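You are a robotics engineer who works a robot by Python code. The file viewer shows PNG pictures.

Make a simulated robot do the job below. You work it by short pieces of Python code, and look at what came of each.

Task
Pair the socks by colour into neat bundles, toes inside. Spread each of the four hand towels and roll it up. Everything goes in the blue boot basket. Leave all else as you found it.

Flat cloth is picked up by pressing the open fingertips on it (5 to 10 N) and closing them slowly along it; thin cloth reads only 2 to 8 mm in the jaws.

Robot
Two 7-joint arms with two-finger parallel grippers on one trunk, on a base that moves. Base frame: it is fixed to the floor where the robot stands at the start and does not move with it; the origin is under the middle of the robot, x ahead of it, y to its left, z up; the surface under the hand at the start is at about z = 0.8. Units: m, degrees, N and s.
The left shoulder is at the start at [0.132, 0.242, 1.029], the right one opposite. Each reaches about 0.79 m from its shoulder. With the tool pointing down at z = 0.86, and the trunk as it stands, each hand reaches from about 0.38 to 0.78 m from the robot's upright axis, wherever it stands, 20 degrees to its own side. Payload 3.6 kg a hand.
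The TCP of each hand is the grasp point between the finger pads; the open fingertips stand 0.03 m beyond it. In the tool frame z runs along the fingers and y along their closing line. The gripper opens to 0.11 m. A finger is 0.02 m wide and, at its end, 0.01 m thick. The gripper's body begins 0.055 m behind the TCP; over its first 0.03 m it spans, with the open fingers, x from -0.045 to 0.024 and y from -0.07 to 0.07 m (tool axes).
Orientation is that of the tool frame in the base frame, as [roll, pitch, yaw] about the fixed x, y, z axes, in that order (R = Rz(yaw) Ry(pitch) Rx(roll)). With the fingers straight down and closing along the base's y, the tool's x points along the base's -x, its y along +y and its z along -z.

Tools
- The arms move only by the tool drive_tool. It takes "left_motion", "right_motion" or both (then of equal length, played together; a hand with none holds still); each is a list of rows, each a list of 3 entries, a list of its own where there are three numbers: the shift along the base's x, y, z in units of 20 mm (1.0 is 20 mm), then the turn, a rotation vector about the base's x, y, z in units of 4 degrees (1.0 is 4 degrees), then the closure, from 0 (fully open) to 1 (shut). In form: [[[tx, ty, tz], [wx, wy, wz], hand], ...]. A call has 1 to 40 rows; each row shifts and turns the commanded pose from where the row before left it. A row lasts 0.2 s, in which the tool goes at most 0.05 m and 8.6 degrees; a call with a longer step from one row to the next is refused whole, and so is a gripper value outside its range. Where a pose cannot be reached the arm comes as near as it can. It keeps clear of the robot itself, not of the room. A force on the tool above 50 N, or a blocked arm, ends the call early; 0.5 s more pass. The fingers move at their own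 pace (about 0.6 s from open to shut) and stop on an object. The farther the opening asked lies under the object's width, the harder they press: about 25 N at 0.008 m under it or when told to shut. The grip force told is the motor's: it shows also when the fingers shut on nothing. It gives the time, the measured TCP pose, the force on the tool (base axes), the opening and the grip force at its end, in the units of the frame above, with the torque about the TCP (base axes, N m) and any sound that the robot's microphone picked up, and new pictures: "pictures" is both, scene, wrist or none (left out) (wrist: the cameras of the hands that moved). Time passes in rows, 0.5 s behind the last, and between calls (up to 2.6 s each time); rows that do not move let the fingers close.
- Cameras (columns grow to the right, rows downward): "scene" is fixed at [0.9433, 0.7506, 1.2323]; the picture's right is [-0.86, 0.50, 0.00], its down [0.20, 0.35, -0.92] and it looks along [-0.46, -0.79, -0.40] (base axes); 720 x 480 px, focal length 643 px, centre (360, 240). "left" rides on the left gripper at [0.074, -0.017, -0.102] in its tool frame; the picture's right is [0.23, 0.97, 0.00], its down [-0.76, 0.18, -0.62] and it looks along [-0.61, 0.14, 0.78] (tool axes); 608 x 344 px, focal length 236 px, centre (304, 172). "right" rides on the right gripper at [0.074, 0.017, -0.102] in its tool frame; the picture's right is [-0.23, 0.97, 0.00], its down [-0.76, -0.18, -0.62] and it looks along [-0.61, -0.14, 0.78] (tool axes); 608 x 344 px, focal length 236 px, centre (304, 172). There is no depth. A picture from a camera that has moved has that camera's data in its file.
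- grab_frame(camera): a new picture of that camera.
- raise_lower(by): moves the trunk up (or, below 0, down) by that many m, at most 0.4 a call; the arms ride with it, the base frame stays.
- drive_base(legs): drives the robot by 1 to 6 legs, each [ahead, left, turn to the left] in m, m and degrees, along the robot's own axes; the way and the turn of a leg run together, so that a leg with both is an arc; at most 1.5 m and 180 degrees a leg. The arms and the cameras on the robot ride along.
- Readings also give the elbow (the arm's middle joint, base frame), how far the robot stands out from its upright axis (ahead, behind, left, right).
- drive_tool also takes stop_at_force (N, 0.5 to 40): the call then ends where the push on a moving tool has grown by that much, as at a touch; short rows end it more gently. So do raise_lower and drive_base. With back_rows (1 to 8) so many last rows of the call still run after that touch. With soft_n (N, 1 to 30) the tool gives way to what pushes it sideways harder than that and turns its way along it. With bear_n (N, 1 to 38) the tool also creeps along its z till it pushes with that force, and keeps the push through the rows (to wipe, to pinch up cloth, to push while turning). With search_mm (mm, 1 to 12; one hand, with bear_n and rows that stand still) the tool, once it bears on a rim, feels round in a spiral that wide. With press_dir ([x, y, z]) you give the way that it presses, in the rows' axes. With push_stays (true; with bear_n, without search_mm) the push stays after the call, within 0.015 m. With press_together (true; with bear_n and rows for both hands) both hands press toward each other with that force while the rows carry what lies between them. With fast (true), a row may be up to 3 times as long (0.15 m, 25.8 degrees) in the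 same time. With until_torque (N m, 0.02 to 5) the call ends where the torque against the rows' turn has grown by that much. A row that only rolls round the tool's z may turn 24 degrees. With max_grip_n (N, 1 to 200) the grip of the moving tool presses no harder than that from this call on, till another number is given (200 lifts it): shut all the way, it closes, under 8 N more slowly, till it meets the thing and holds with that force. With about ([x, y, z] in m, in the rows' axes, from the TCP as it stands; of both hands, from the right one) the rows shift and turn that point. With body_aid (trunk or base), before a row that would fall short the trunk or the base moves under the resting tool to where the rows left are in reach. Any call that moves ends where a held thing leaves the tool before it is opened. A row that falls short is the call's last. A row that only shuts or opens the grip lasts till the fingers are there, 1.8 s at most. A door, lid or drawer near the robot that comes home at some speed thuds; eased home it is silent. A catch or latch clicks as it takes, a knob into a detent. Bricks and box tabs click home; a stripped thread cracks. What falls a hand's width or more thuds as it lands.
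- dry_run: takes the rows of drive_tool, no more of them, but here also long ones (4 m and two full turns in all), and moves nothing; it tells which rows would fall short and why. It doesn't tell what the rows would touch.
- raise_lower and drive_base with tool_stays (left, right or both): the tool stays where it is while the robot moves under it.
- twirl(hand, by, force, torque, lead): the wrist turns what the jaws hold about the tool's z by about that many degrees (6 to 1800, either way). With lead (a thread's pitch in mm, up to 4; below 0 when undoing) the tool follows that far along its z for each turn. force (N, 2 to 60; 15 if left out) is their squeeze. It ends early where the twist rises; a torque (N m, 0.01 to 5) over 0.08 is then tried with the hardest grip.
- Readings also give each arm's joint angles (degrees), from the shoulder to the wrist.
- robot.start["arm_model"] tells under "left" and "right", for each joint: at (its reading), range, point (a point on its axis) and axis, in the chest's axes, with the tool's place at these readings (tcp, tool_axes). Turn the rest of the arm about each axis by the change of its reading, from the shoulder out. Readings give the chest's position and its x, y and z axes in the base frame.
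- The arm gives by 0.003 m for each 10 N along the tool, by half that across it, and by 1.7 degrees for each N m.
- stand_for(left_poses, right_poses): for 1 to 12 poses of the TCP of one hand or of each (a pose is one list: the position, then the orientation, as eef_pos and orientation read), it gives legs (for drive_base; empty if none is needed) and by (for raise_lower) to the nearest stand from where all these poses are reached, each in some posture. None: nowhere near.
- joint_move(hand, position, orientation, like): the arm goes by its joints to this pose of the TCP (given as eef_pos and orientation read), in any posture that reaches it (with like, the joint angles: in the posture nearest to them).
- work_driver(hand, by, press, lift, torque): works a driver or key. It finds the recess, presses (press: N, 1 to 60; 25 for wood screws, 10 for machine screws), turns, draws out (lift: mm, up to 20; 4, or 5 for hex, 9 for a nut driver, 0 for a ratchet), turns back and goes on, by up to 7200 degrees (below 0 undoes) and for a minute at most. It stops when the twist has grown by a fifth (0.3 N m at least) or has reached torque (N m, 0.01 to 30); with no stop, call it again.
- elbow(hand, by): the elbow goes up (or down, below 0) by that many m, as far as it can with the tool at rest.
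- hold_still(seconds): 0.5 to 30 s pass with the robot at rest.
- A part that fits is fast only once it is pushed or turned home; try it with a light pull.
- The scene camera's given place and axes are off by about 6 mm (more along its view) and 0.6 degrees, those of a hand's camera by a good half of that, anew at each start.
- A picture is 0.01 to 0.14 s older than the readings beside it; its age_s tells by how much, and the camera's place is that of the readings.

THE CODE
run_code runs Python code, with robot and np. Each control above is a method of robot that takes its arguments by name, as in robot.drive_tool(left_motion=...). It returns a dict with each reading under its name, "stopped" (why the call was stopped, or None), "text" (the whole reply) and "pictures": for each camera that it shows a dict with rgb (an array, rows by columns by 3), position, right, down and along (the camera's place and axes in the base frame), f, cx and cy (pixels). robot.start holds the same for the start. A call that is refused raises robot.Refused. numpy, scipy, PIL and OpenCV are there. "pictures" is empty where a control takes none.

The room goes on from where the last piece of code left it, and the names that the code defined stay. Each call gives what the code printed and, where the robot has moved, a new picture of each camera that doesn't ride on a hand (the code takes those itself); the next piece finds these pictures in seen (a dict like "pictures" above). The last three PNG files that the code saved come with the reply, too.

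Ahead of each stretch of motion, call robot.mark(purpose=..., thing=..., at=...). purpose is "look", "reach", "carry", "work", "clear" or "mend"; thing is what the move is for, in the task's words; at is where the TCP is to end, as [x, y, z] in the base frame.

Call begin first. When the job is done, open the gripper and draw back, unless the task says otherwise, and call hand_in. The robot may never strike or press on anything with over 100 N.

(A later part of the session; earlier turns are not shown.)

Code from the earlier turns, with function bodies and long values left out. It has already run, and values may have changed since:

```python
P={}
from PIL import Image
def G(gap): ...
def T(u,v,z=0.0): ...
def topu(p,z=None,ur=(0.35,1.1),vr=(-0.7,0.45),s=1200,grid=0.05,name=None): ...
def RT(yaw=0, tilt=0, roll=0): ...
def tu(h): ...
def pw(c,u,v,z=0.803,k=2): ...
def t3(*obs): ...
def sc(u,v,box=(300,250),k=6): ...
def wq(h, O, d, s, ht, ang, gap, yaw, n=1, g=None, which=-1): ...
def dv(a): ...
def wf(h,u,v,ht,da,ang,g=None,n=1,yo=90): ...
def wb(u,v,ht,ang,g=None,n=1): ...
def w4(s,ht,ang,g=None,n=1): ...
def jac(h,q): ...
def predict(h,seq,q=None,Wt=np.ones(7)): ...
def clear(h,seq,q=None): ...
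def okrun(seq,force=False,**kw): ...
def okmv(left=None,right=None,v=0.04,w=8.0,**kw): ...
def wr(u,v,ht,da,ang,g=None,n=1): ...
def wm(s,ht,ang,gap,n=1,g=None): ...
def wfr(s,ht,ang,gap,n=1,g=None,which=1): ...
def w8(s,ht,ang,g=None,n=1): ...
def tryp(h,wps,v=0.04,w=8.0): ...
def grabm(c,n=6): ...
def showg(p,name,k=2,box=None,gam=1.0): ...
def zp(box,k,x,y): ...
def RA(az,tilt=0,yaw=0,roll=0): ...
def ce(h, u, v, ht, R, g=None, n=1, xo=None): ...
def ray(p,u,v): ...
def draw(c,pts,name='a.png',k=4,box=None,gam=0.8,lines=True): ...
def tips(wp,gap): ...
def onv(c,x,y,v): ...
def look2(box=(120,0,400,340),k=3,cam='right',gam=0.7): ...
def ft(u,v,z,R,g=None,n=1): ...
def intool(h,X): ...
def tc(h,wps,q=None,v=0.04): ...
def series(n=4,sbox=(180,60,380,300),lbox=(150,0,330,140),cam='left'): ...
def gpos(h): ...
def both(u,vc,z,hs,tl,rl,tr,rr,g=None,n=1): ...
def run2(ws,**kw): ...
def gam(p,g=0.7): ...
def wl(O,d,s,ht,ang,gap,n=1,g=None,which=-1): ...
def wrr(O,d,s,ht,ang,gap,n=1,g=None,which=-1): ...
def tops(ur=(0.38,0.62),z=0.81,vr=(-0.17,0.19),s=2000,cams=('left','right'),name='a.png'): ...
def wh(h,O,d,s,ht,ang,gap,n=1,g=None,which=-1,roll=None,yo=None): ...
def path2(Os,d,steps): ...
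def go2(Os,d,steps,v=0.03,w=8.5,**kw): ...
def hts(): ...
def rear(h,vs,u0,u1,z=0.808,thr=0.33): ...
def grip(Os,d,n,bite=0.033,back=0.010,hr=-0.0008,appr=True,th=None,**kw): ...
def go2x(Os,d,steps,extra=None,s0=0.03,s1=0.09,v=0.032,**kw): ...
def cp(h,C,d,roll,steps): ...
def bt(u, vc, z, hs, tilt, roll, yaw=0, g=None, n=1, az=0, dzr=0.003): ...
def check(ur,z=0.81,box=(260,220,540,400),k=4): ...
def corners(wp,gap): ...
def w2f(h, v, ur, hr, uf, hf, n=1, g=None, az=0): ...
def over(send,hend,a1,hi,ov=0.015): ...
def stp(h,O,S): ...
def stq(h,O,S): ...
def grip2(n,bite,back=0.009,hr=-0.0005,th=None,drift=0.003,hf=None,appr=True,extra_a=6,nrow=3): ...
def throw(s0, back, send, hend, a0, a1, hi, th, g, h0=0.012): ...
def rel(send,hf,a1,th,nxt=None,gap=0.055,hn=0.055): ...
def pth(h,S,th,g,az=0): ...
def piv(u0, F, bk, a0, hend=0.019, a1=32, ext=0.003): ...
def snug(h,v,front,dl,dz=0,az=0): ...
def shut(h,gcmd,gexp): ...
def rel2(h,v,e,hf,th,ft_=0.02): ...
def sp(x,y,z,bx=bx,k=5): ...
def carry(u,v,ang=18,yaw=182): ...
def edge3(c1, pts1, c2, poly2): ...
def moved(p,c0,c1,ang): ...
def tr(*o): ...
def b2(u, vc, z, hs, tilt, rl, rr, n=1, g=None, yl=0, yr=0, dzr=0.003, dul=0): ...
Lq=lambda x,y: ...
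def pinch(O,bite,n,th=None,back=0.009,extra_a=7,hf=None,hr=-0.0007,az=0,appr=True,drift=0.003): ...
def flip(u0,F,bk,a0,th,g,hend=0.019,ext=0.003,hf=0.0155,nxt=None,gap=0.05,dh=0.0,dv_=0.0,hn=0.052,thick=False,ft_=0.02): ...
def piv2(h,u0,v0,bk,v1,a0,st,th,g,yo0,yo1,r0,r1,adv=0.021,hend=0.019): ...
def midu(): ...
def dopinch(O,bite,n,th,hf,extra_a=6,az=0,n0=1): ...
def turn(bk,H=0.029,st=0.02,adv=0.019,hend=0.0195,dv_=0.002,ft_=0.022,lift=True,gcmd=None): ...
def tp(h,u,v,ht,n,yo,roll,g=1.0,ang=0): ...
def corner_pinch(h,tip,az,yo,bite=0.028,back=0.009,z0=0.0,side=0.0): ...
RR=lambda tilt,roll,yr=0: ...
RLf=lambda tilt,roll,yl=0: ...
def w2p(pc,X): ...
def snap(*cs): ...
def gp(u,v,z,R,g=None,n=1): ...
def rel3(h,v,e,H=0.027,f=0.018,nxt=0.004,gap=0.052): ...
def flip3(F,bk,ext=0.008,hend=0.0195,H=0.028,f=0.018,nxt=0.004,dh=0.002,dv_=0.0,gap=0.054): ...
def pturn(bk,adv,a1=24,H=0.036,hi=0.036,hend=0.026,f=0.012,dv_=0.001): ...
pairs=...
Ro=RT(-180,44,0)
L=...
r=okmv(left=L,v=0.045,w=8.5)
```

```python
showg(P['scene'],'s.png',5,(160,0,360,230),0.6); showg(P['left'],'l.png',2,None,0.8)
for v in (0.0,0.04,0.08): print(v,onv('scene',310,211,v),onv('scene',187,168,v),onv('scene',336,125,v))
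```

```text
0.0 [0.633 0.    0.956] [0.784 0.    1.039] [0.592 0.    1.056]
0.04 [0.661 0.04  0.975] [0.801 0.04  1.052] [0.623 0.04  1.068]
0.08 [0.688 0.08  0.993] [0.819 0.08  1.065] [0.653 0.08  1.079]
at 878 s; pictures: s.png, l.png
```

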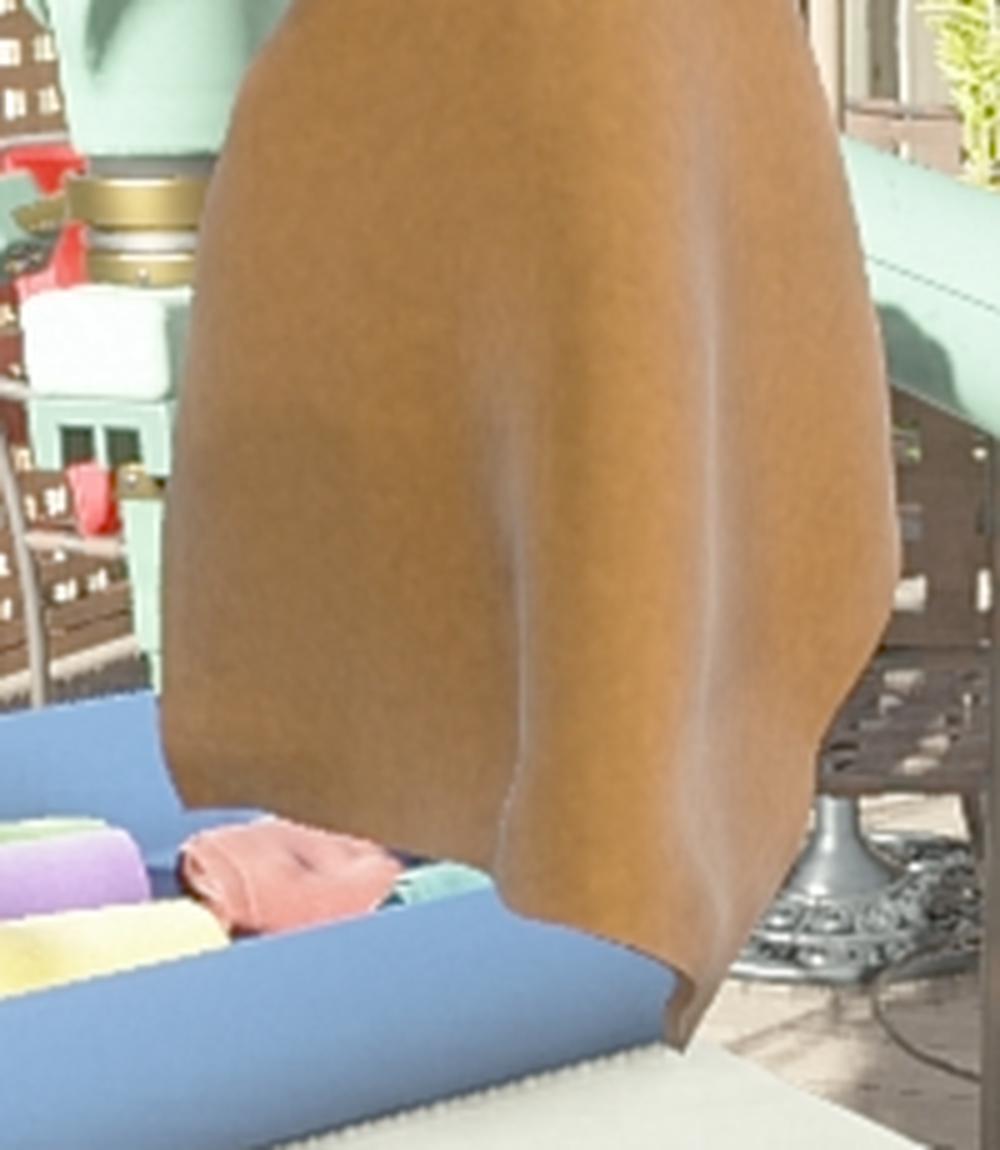

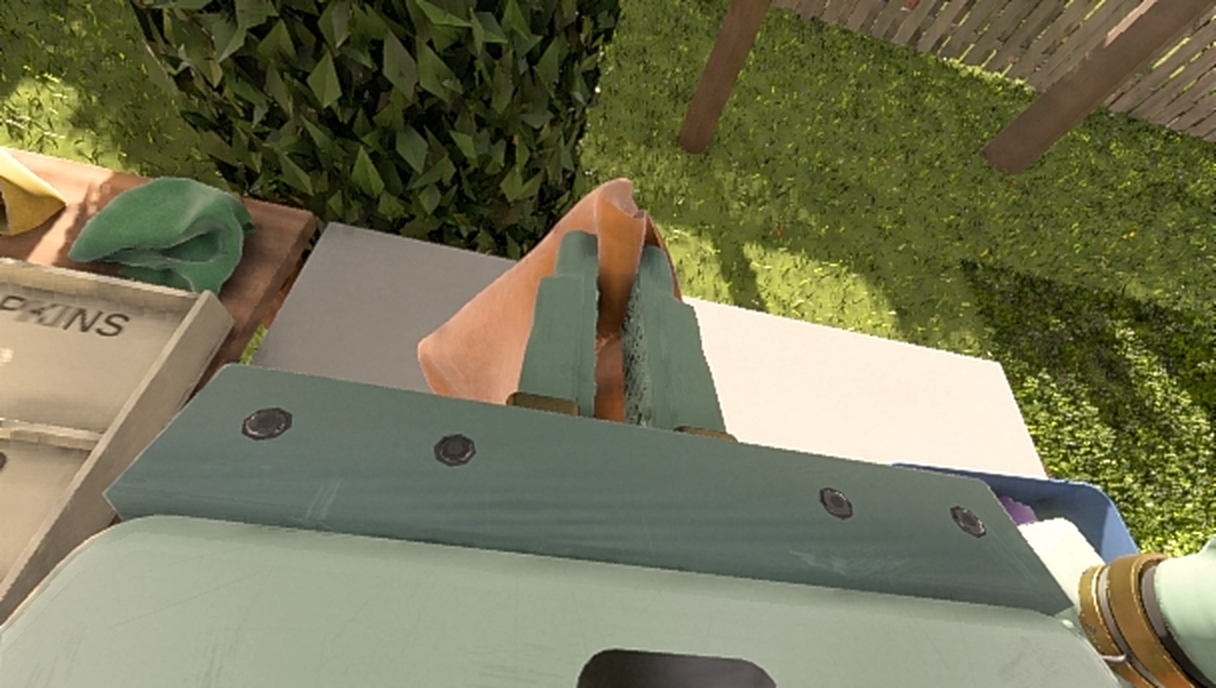

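```python
L=[ft(0.665,0.125,1.14,RT(-180,62,0),1.0,4),ft(0.655,0.135,1.075,RT(-180,55,0),1.0,3),ft(0.652,0.075,1.035,RT(-180,50,-4),1.0,3),ft(0.645,-0.02,0.935,RT(-180,40,-8),1.0,4),ft(0.64,-0.10,0.845,RT(-180,30,-12),1.0,4)]
q=tc('left',L)
Rr=[ft(0.61,-0.30,0.99,RT(115,0,2),G(0.04),n) for n in (4,3,3,4,4)]
robot.mark(purpose='work',thing='orange towel: trail it so a corner lies flat',at=L[-1][0].round(3).tolist())
r=okmv(left=L,v=0.04,w=8.5)
if r:
    snap('scene','left','right'); showg(P['scene'],'s.png',3,(120,160,520,440),0.7); showg(P['left'],'l.png',2,None,0.8); showg(P['right'],'r.png',2,None,0.8)
```

```text
{'table': 0.064, 'basket': 0.287, 'tray': 0.112} ez 0.924 q [  87.    1.  -67.   99.   84. -124.  -53.] err 0.0
left clear {'table': np.float64(0.064), 'basket': np.float64(0.287), 'tray': np.float64(0.112)} elbow zmin 0.924
DRY 18 every row is in reach
t=882.5 stopped=None
 left: [0.6312, -0.0007, 0.8698] [166.3, -29.7, 15.6] F=[-0.7, -0.4, -0.3] gap=0.0099 gf=22.7 q=[91.7, 2.5, -72.1, 99.0, 84.9, -119.7, -51.3]
 left joints allow a turn about the tool's z of: [120.0, -250.0]
at 883 s; pictures: scene, s.png, l.png, r.png
```

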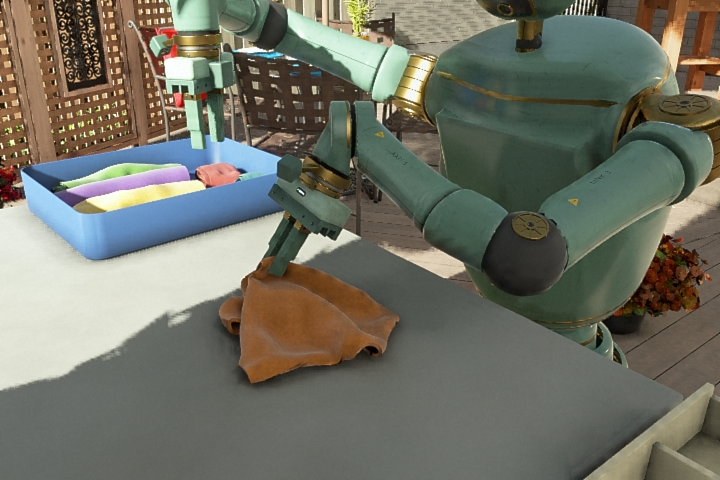

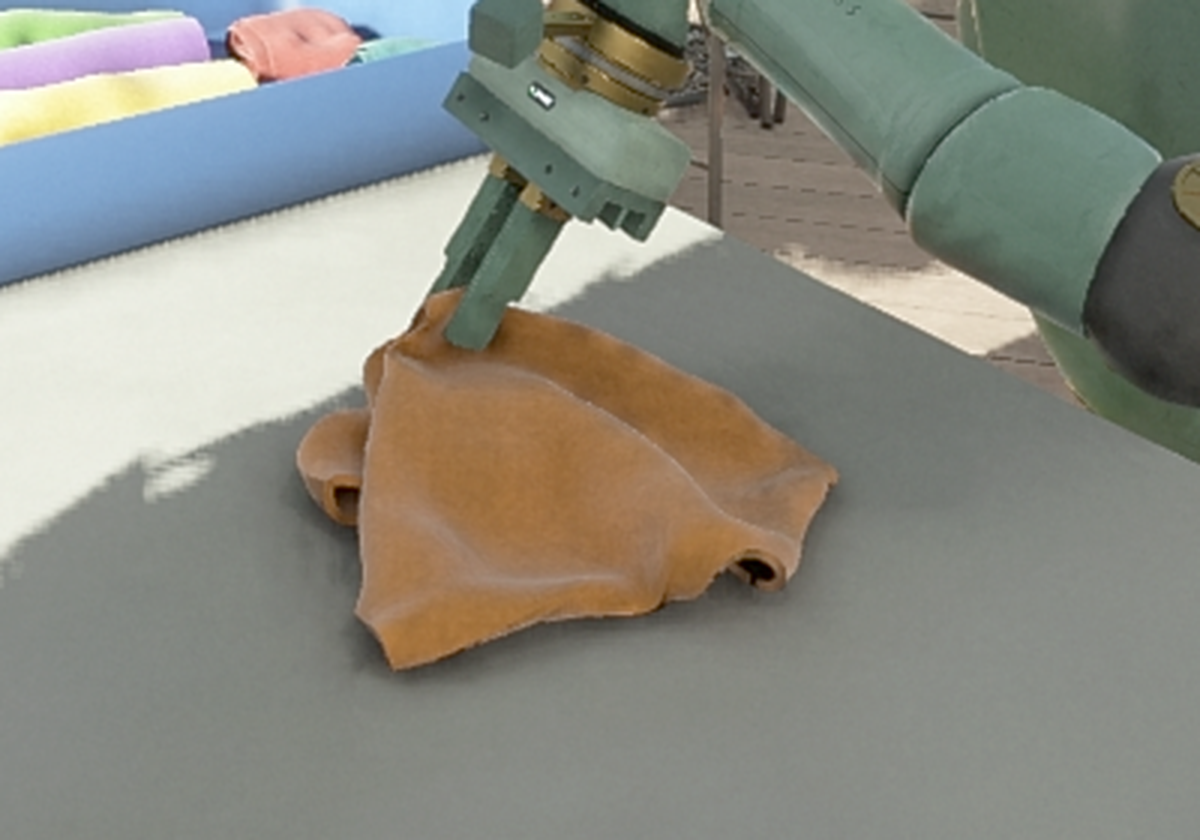

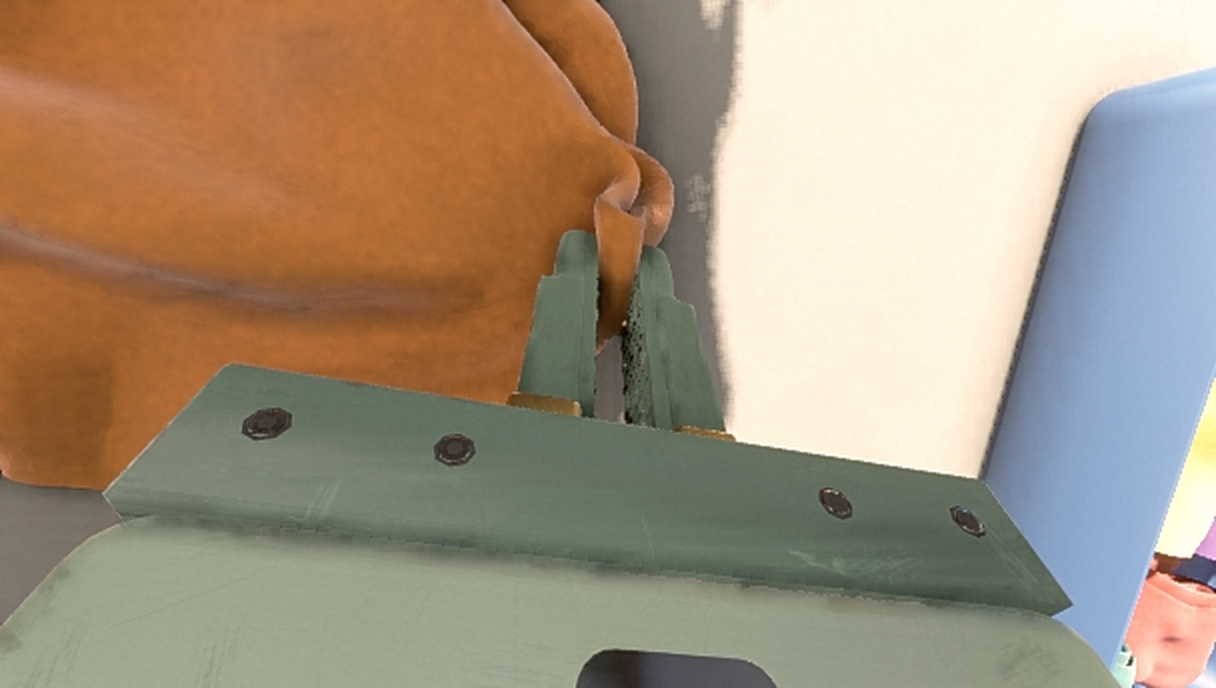

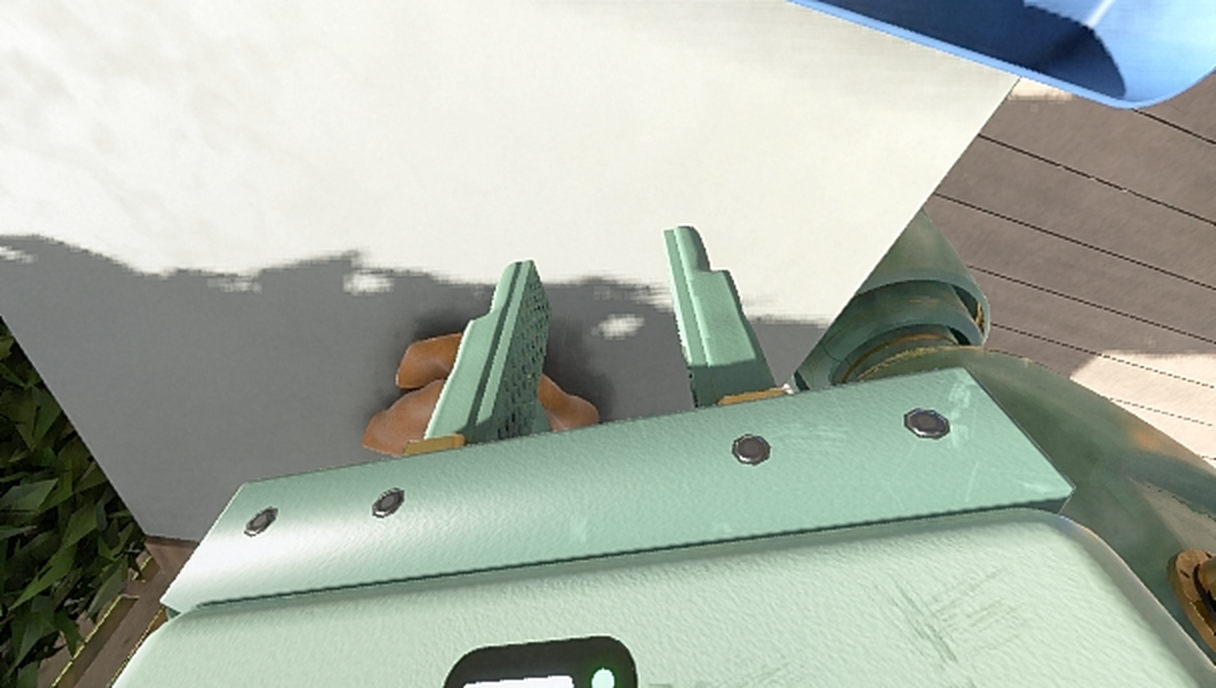

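```python
P['sc']=grabm('scene',3)
showg(P['sc'],'s.png',7,(205,245,415,395),0.55)
for nm,(x,y) in {'far':(395,668),'far2':(357,610),'tube':(750,580),'near':(838,478),'mid':(650,610)}.items(): print(nm,pw('scene',120+x/3,160+y/3,0.805,k=1).round(3))
```

```text
far [0.766 0.07  0.805]
far2 [0.758 0.028 0.805]
tube [0.626 0.107 0.805]
near [0.545 0.07  0.805]
mid [0.67  0.099 0.805]
at 883 s; pictures: s.png
```

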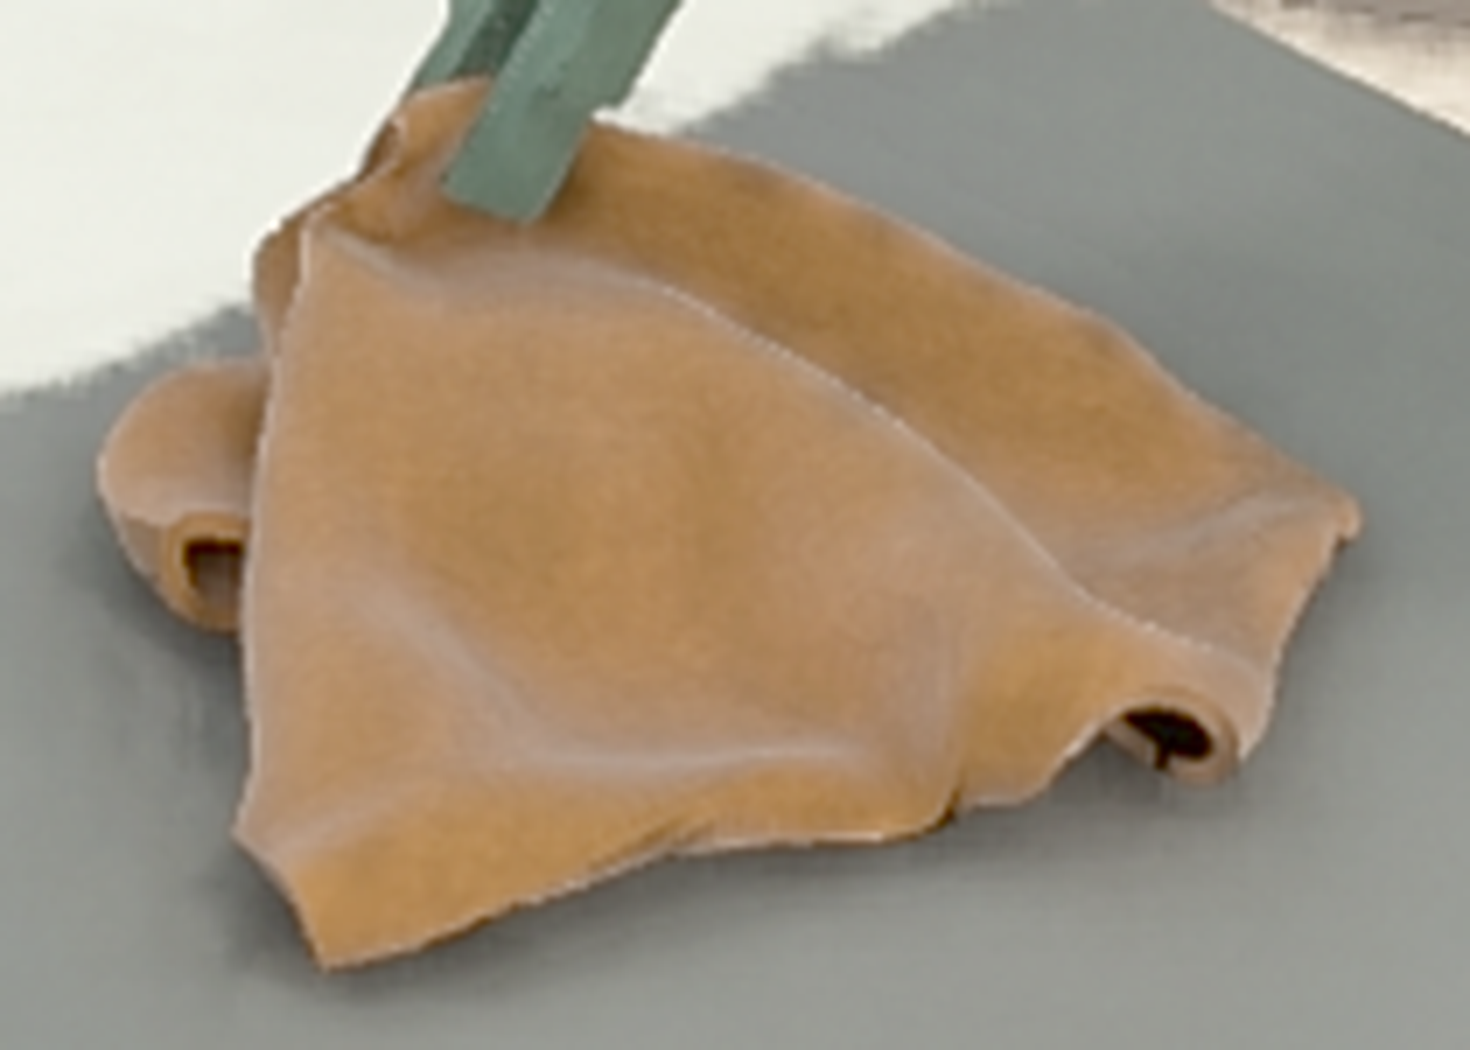

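```python
L=[ft(0.64,-0.10,0.846,RT(-180,30,-12),G(0.04),2),ft(0.635,-0.08,0.905,RT(-188,25,-10),G(0.045),3),ft(0.69,0.0,0.915,RT(-218,12,-4),G(0.04),4),ft(0.742,0.055,0.885,RT(-243,4,0),G(0.037),4)]
q=tc('left',L)
robot.mark(purpose='reach',thing='orange towel, first corner',at=T(0.75,0.06,0.835).round(3).tolist())
r=okmv(left=L,v=0.04,w=8.5)
if r:
    snap('scene','left','right'); showg(P['scene'],'s.png',6,(205,235,415,395),0.6); showg(P['left'],'l.png',2,None,0.7)
    Image.fromarray(topu(gam(P['left']),0.808,(0.60,0.83),(-0.08,0.15),4000,0.02)).save('a.png')
```

```text
{'table': 0.085, 'basket': 0.286, 'tray': 0.13} ez 0.945 q [  99.    3.  -51.   57.  116. -148. -140.] err 0.0
left clear {'table': np.float64(0.085), 'basket': np.float64(0.286), 'tray': np.float64(0.13)} elbow zmin 0.945
DRY 14 every row is in reach
t=885.9 stopped=None
 left: [0.7238, 0.1653, 0.9154] [-176.6, -1.6, -54.8] F=[-0.2, -0.3, -0.3] gap=0.037 gf=0.1 q=[100.8, 3.8, -54.1, 56.7, 116.9, -145.0, -142.0]
 left joints allow a turn about the tool's z of: [40.0, -350.0]
at 886 s; pictures: scene, s.png, l.png, a.png
```

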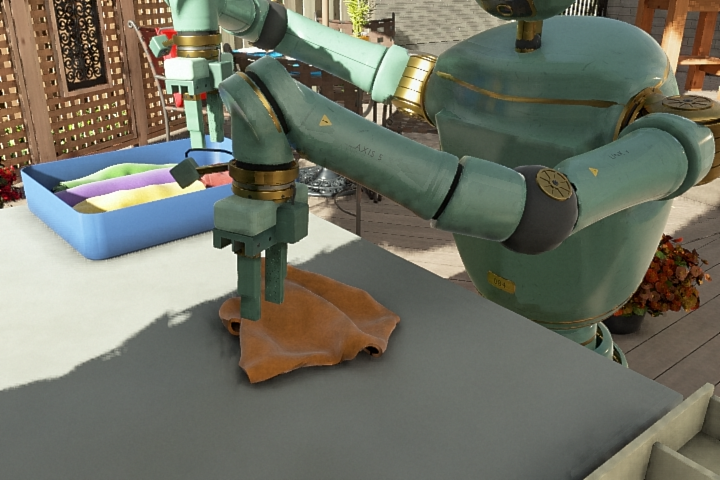

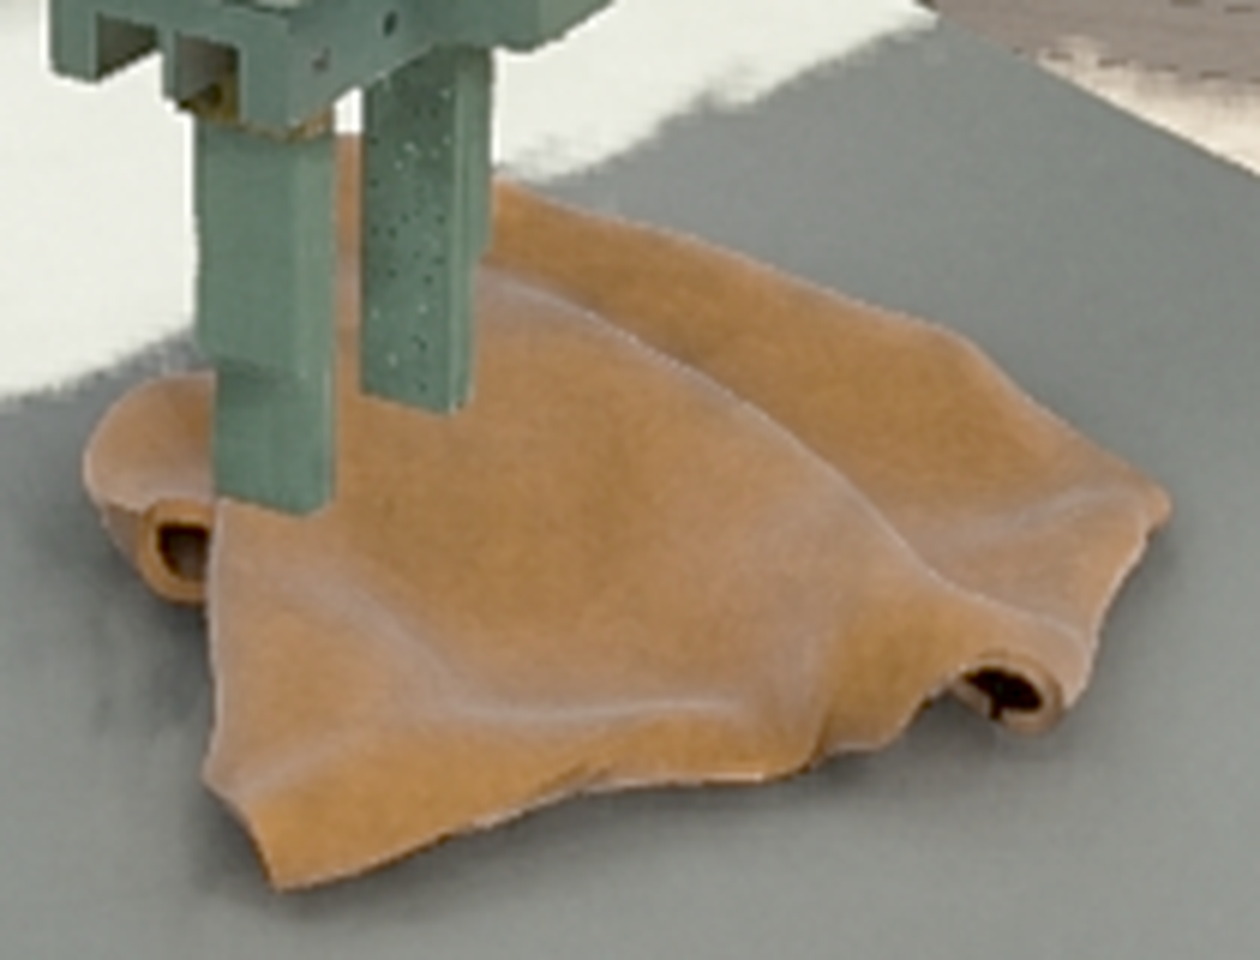

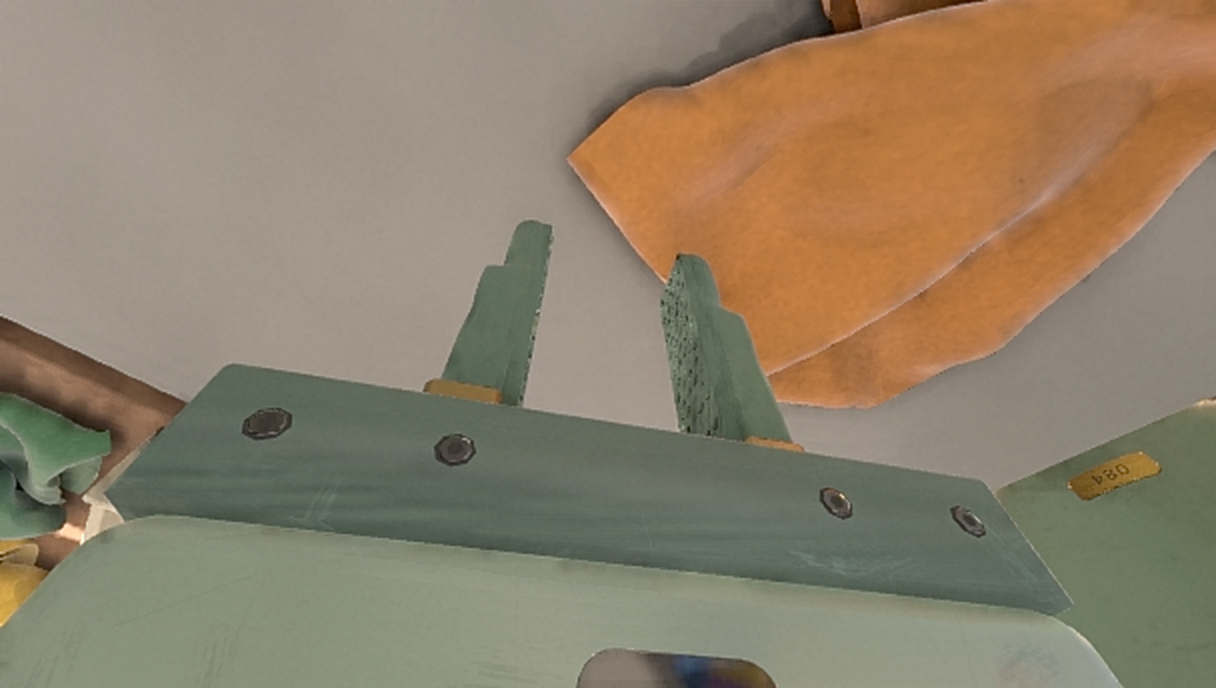

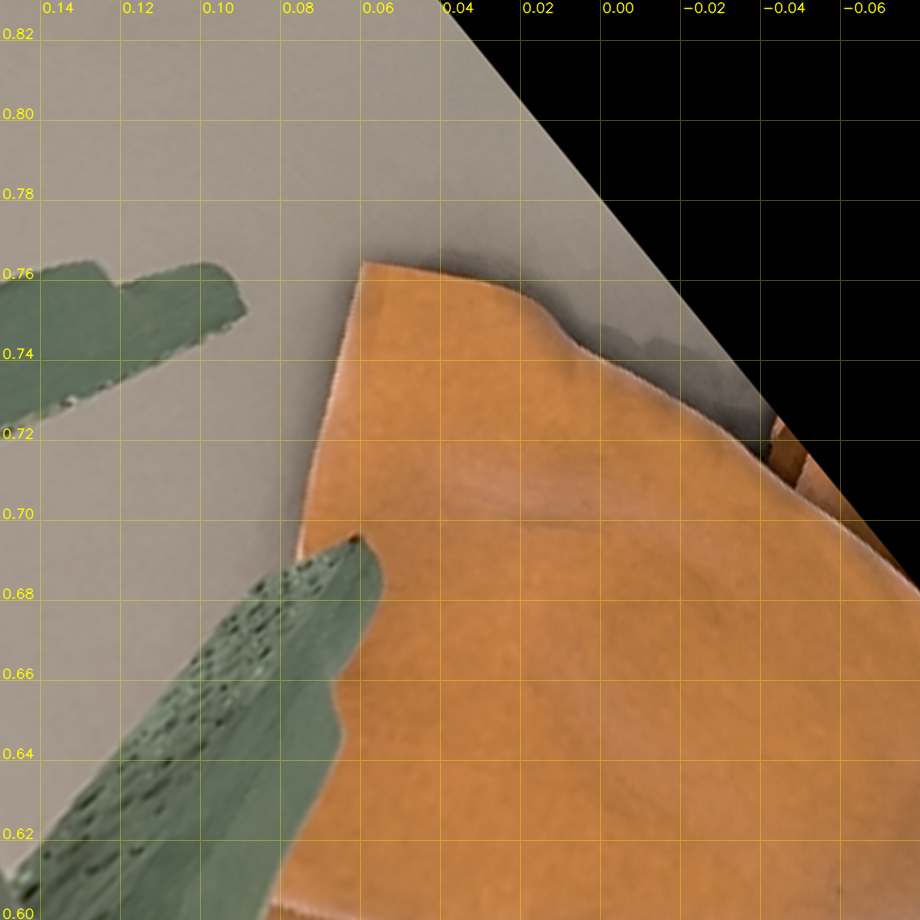

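```python
P['left']=grabm('left',4); P['scene']=grabm('scene',4)
showg(P['left'],'l.png',9,(270,0,440,150),0.6); showg(P['scene'],'s.png',12,(228,335,348,392),0.5)
print(t3(('left',284,80),('scene',205+278/6,235+888/6)), t3(('left',325,45),('scene',205+205/6,235+775/6)))
```

```text
(array([0.7626, 0.062 , 0.7985]), np.float64(0.0006)) (array([0.7529, 0.0173, 0.7958]), np.float64(0.0003))
at 886 s; pictures: l.png, s.png
```

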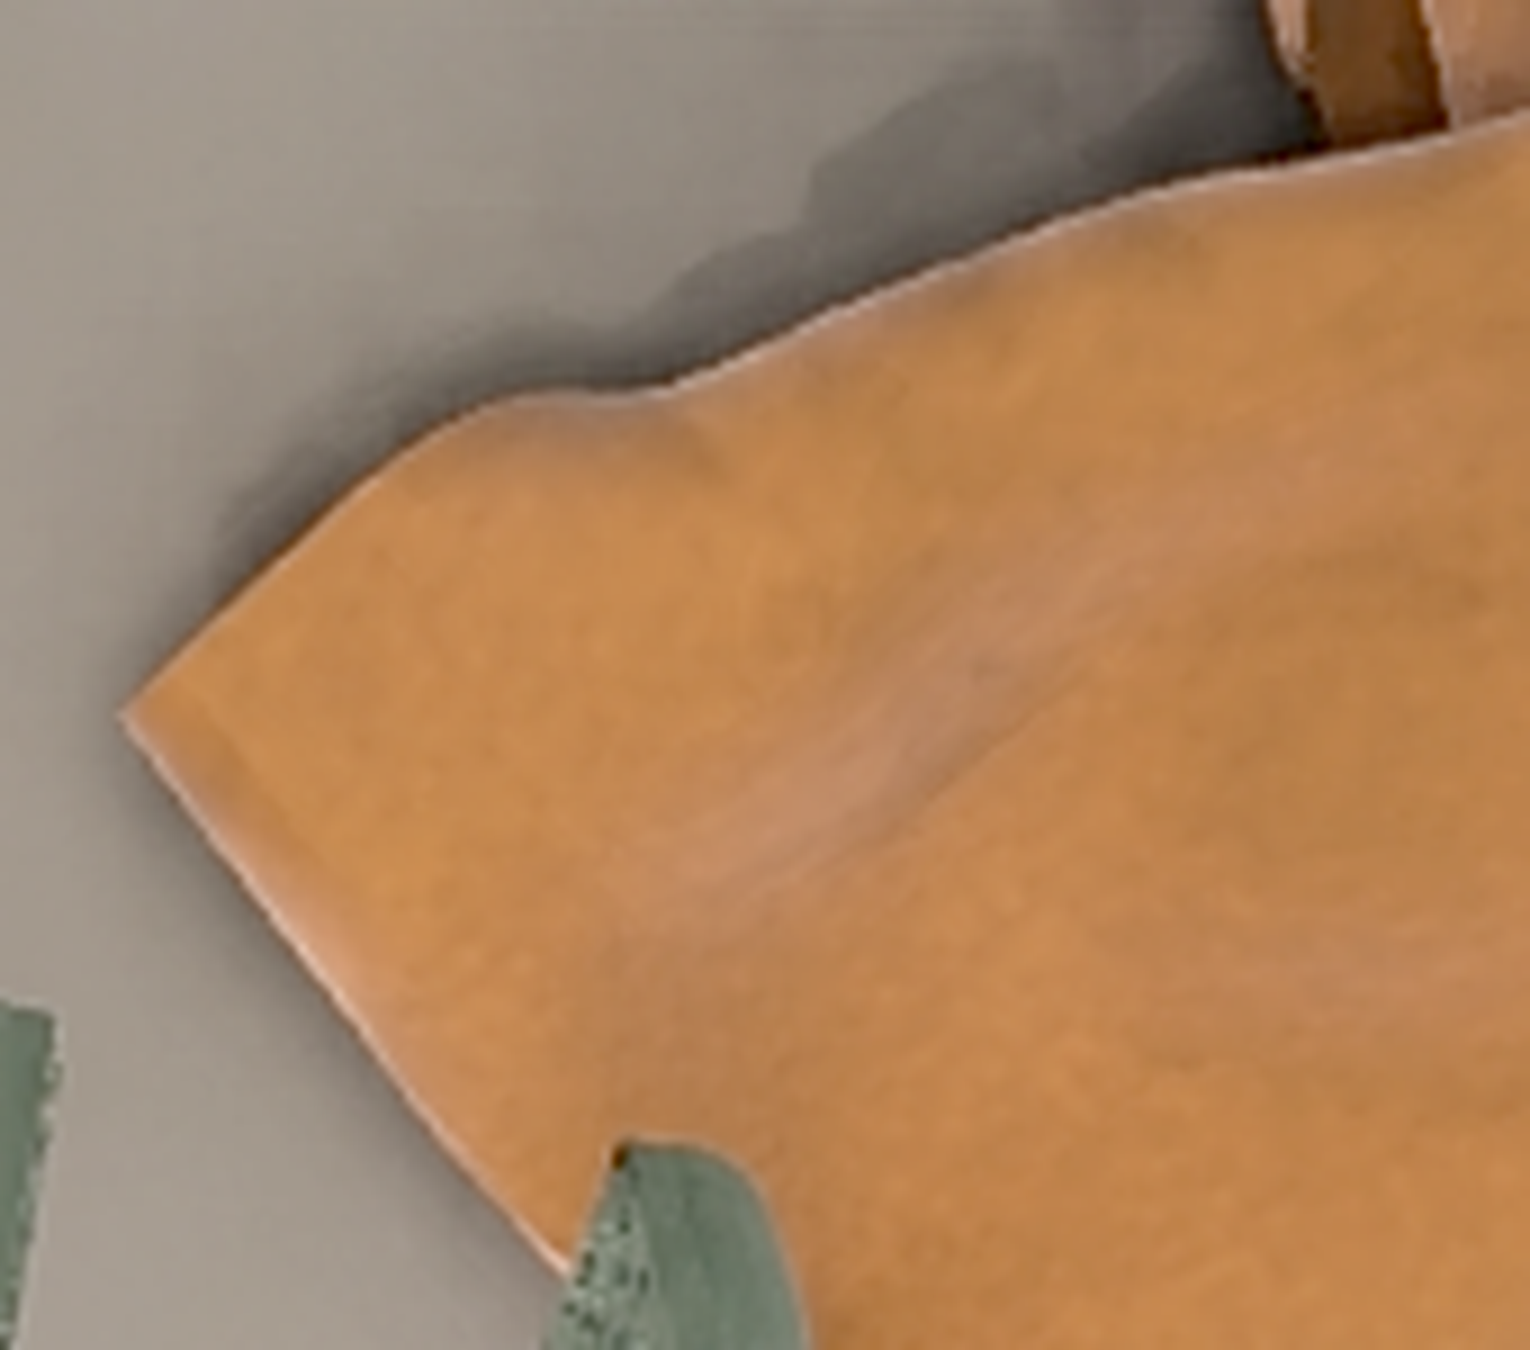

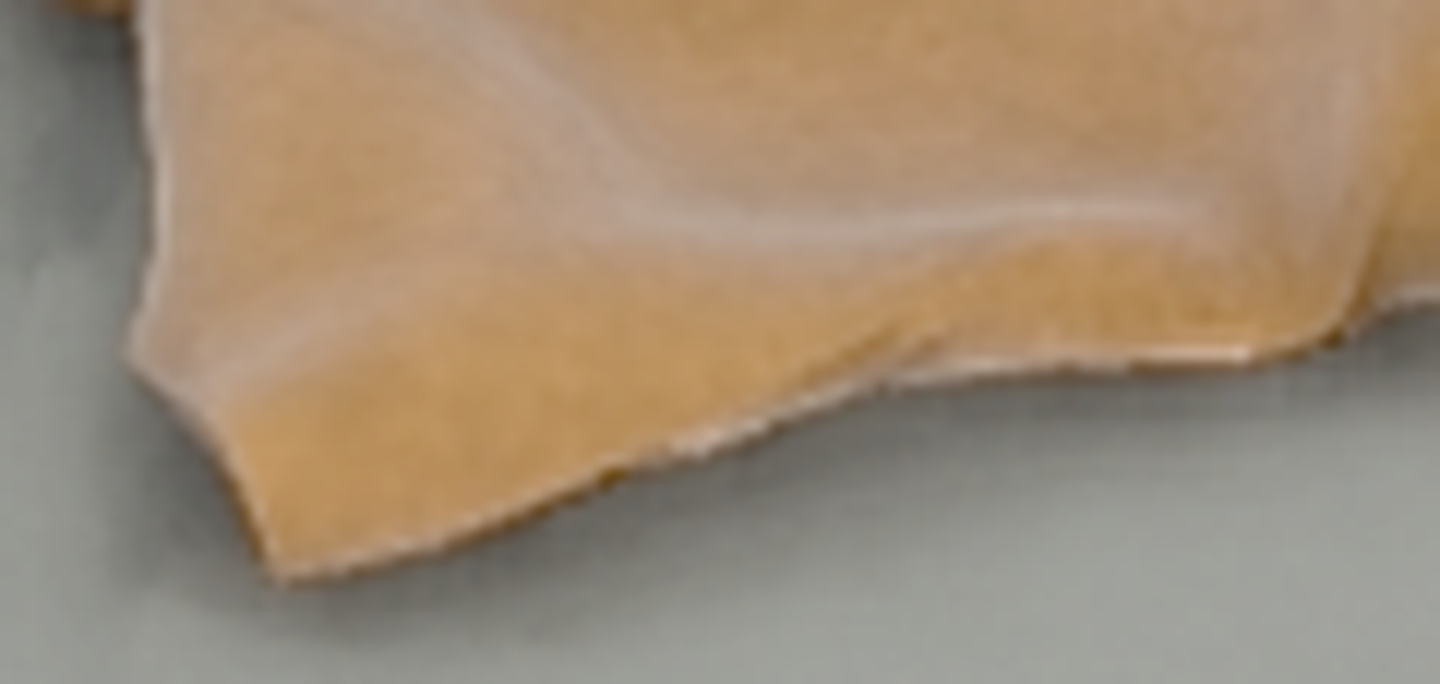

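```python
Rs=RT(-243,2,0)
robot.mark(purpose='mend',thing='orange towel: slide the tucked corner out',at=T(0.71,-0.055,0.84).round(3).tolist())
r=okmv(left=[ft(0.724,0.016,0.835,Rs,G(0.012),3),ft(0.722,0.012,0.8085,Rs,G(0.012),3)],v=0.04,w=8.5)
r=okmv(left=[ft(0.722,0.012,0.8085,Rs,G(0.012),1),ft(0.708,-0.056,0.8085,Rs,G(0.012),7)],v=0.04,w=8.5,bear_n=3)
snap('scene','left'); showg(P['scene'],'s.png',6,(205,235,415,395),0.6); showg(P['left'],'l.png',2,None,0.7)
```

```text
left clear {'table': np.float64(0.093), 'basket': np.float64(0.352), 'tray': np.float64(0.146)} elbow zmin 0.953
DRY 6 every row is in reach
t=887.5 stopped=None
 left: [0.7114, 0.1189, 0.8384] [-178.1, -0.8, -54.2] F=[-0.2, -0.1, -0.2] gap=0.012 gf=0.1 q=[92.0, -0.6, -55.1, 57.9, 105.6, -136.6, -143.9]
 left joints allow a turn about the tool's z of: [30.0, -350.0]
left clear {'table': np.float64(0.093), 'basket': np.float64(0.289), 'tray': np.float64(0.145)} elbow zmin 0.953
DRY 8 every row is in reach
t=889.5 stopped=None
 left: [0.7067, 0.0508, 0.833] [-178.0, -0.7, -54.3] F=[0.0, 1.0, 2.4] gap=0.0118 gf=0.0 q=[93.5, -10.8, -56.3, 48.9, 99.8, -131.5, -144.9]
 left joints allow a turn about the tool's z of: [20.0, -330.0]
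at 890 s; pictures: scene, s.png, l.png
```

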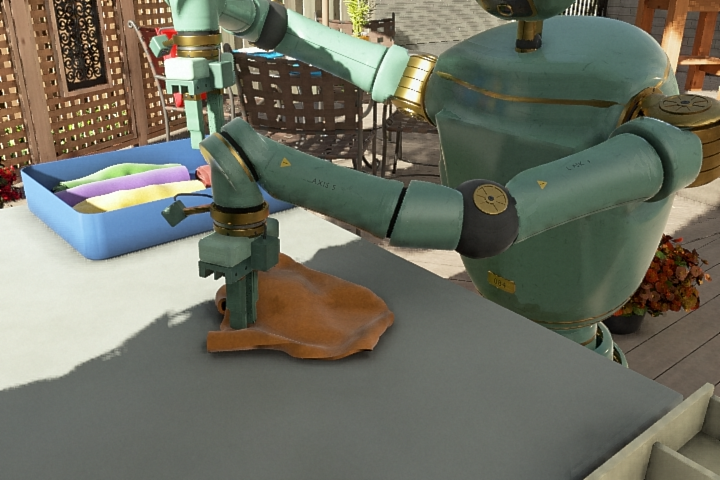

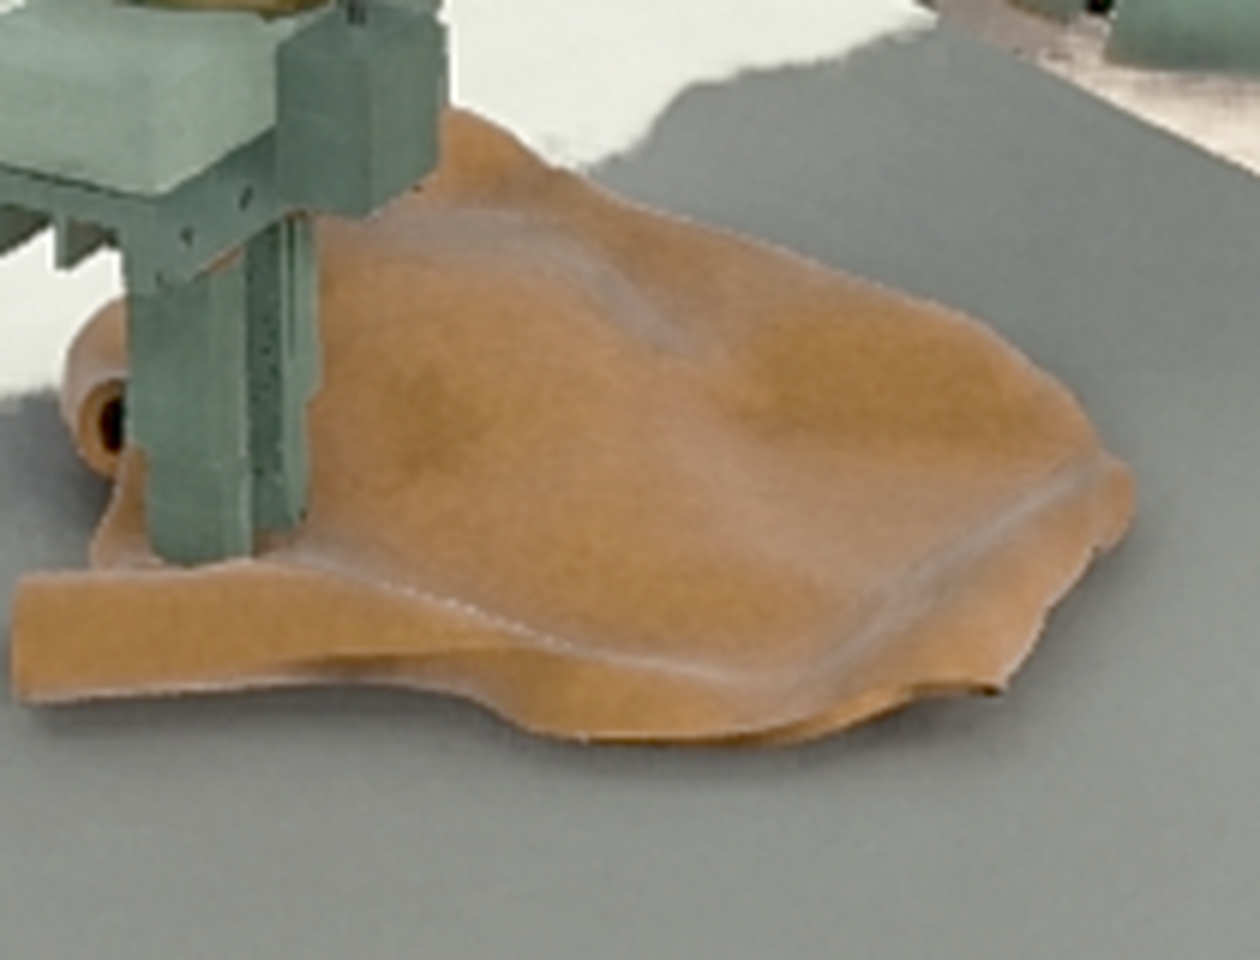

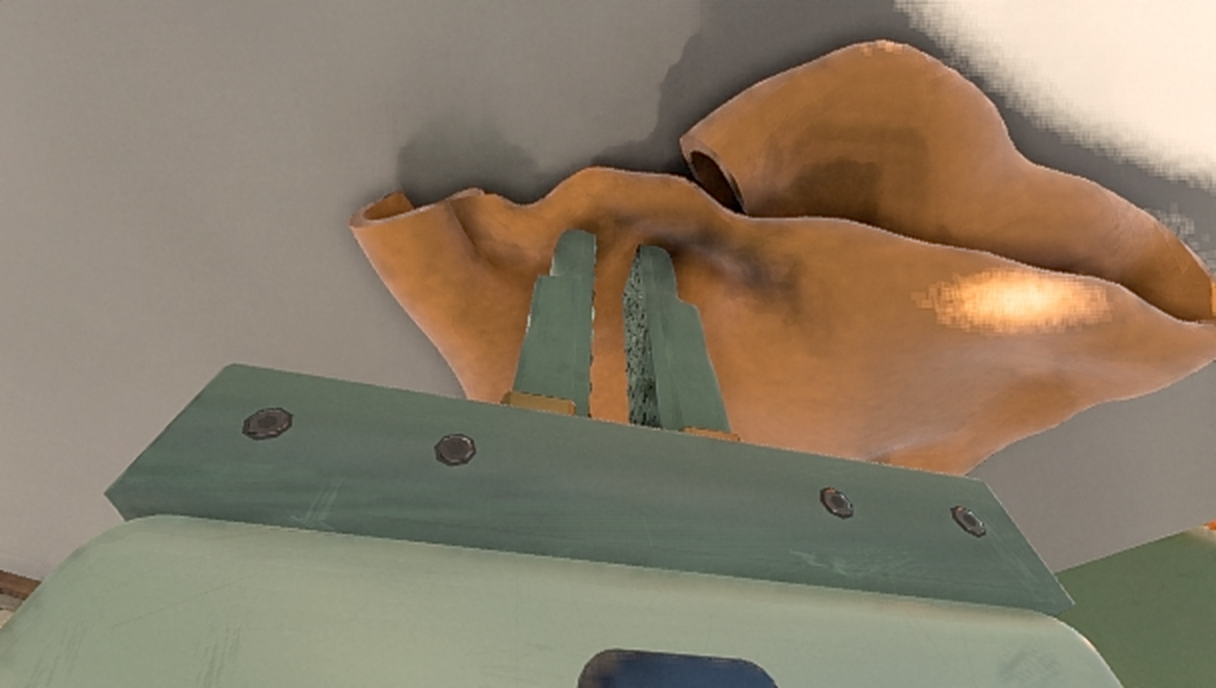

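```python
print(t3(('left',176,110),('scene',205+15/6,235+600/6)))
L=[ft(0.715,-0.05,0.84,RT(-245,2,0),G(0.025),2),ft(0.745,-0.025,0.852,RT(-250,8,-4),G(0.040),3)]
q=tc('left',L)
robot.mark(purpose='reach',thing='orange towel, first corner',at=T(0.75,-0.02,0.835).round(3).tolist())
r=okmv(left=L,v=0.04,w=8.5)
if r:
    snap('scene','left'); showg(P['scene'],'s.png',6,(185,235,415,395),0.6); showg(P['left'],'l.png',2,None,0.7)
    Image.fromarray(topu(gam(P['left']),0.808,(0.62,0.83),(-0.13,0.10),4000,0.02)).save('a.png')
```

```text
(array([ 0.7696, -0.0283,  0.8202]), np.float64(0.0013))
{'table': 0.115, 'basket': 0.298, 'tray': 0.175} ez 0.975 q [  96.   -6.  -52.   52.   98. -129. -157.] err 0.0
left clear {'table': np.float64(0.115), 'basket': np.float64(0.298), 'tray': np.float64(0.175)} elbow zmin 0.975
DRY 5 every row is in reach
t=891.1 stopped=None
 left: [0.737, 0.0887, 0.8799] [-174.3, -6.4, -61.3] F=[-0.1, -0.2, -0.5] gap=0.0399 gf=0.1 q=[96.4, -5.8, -51.3, 51.9, 97.6, -129.6, -157.0]
 left joints allow a turn about the tool's z of: [10.0, -340.0]
at 891 s; pictures: scene, s.png, l.png, a.png
```

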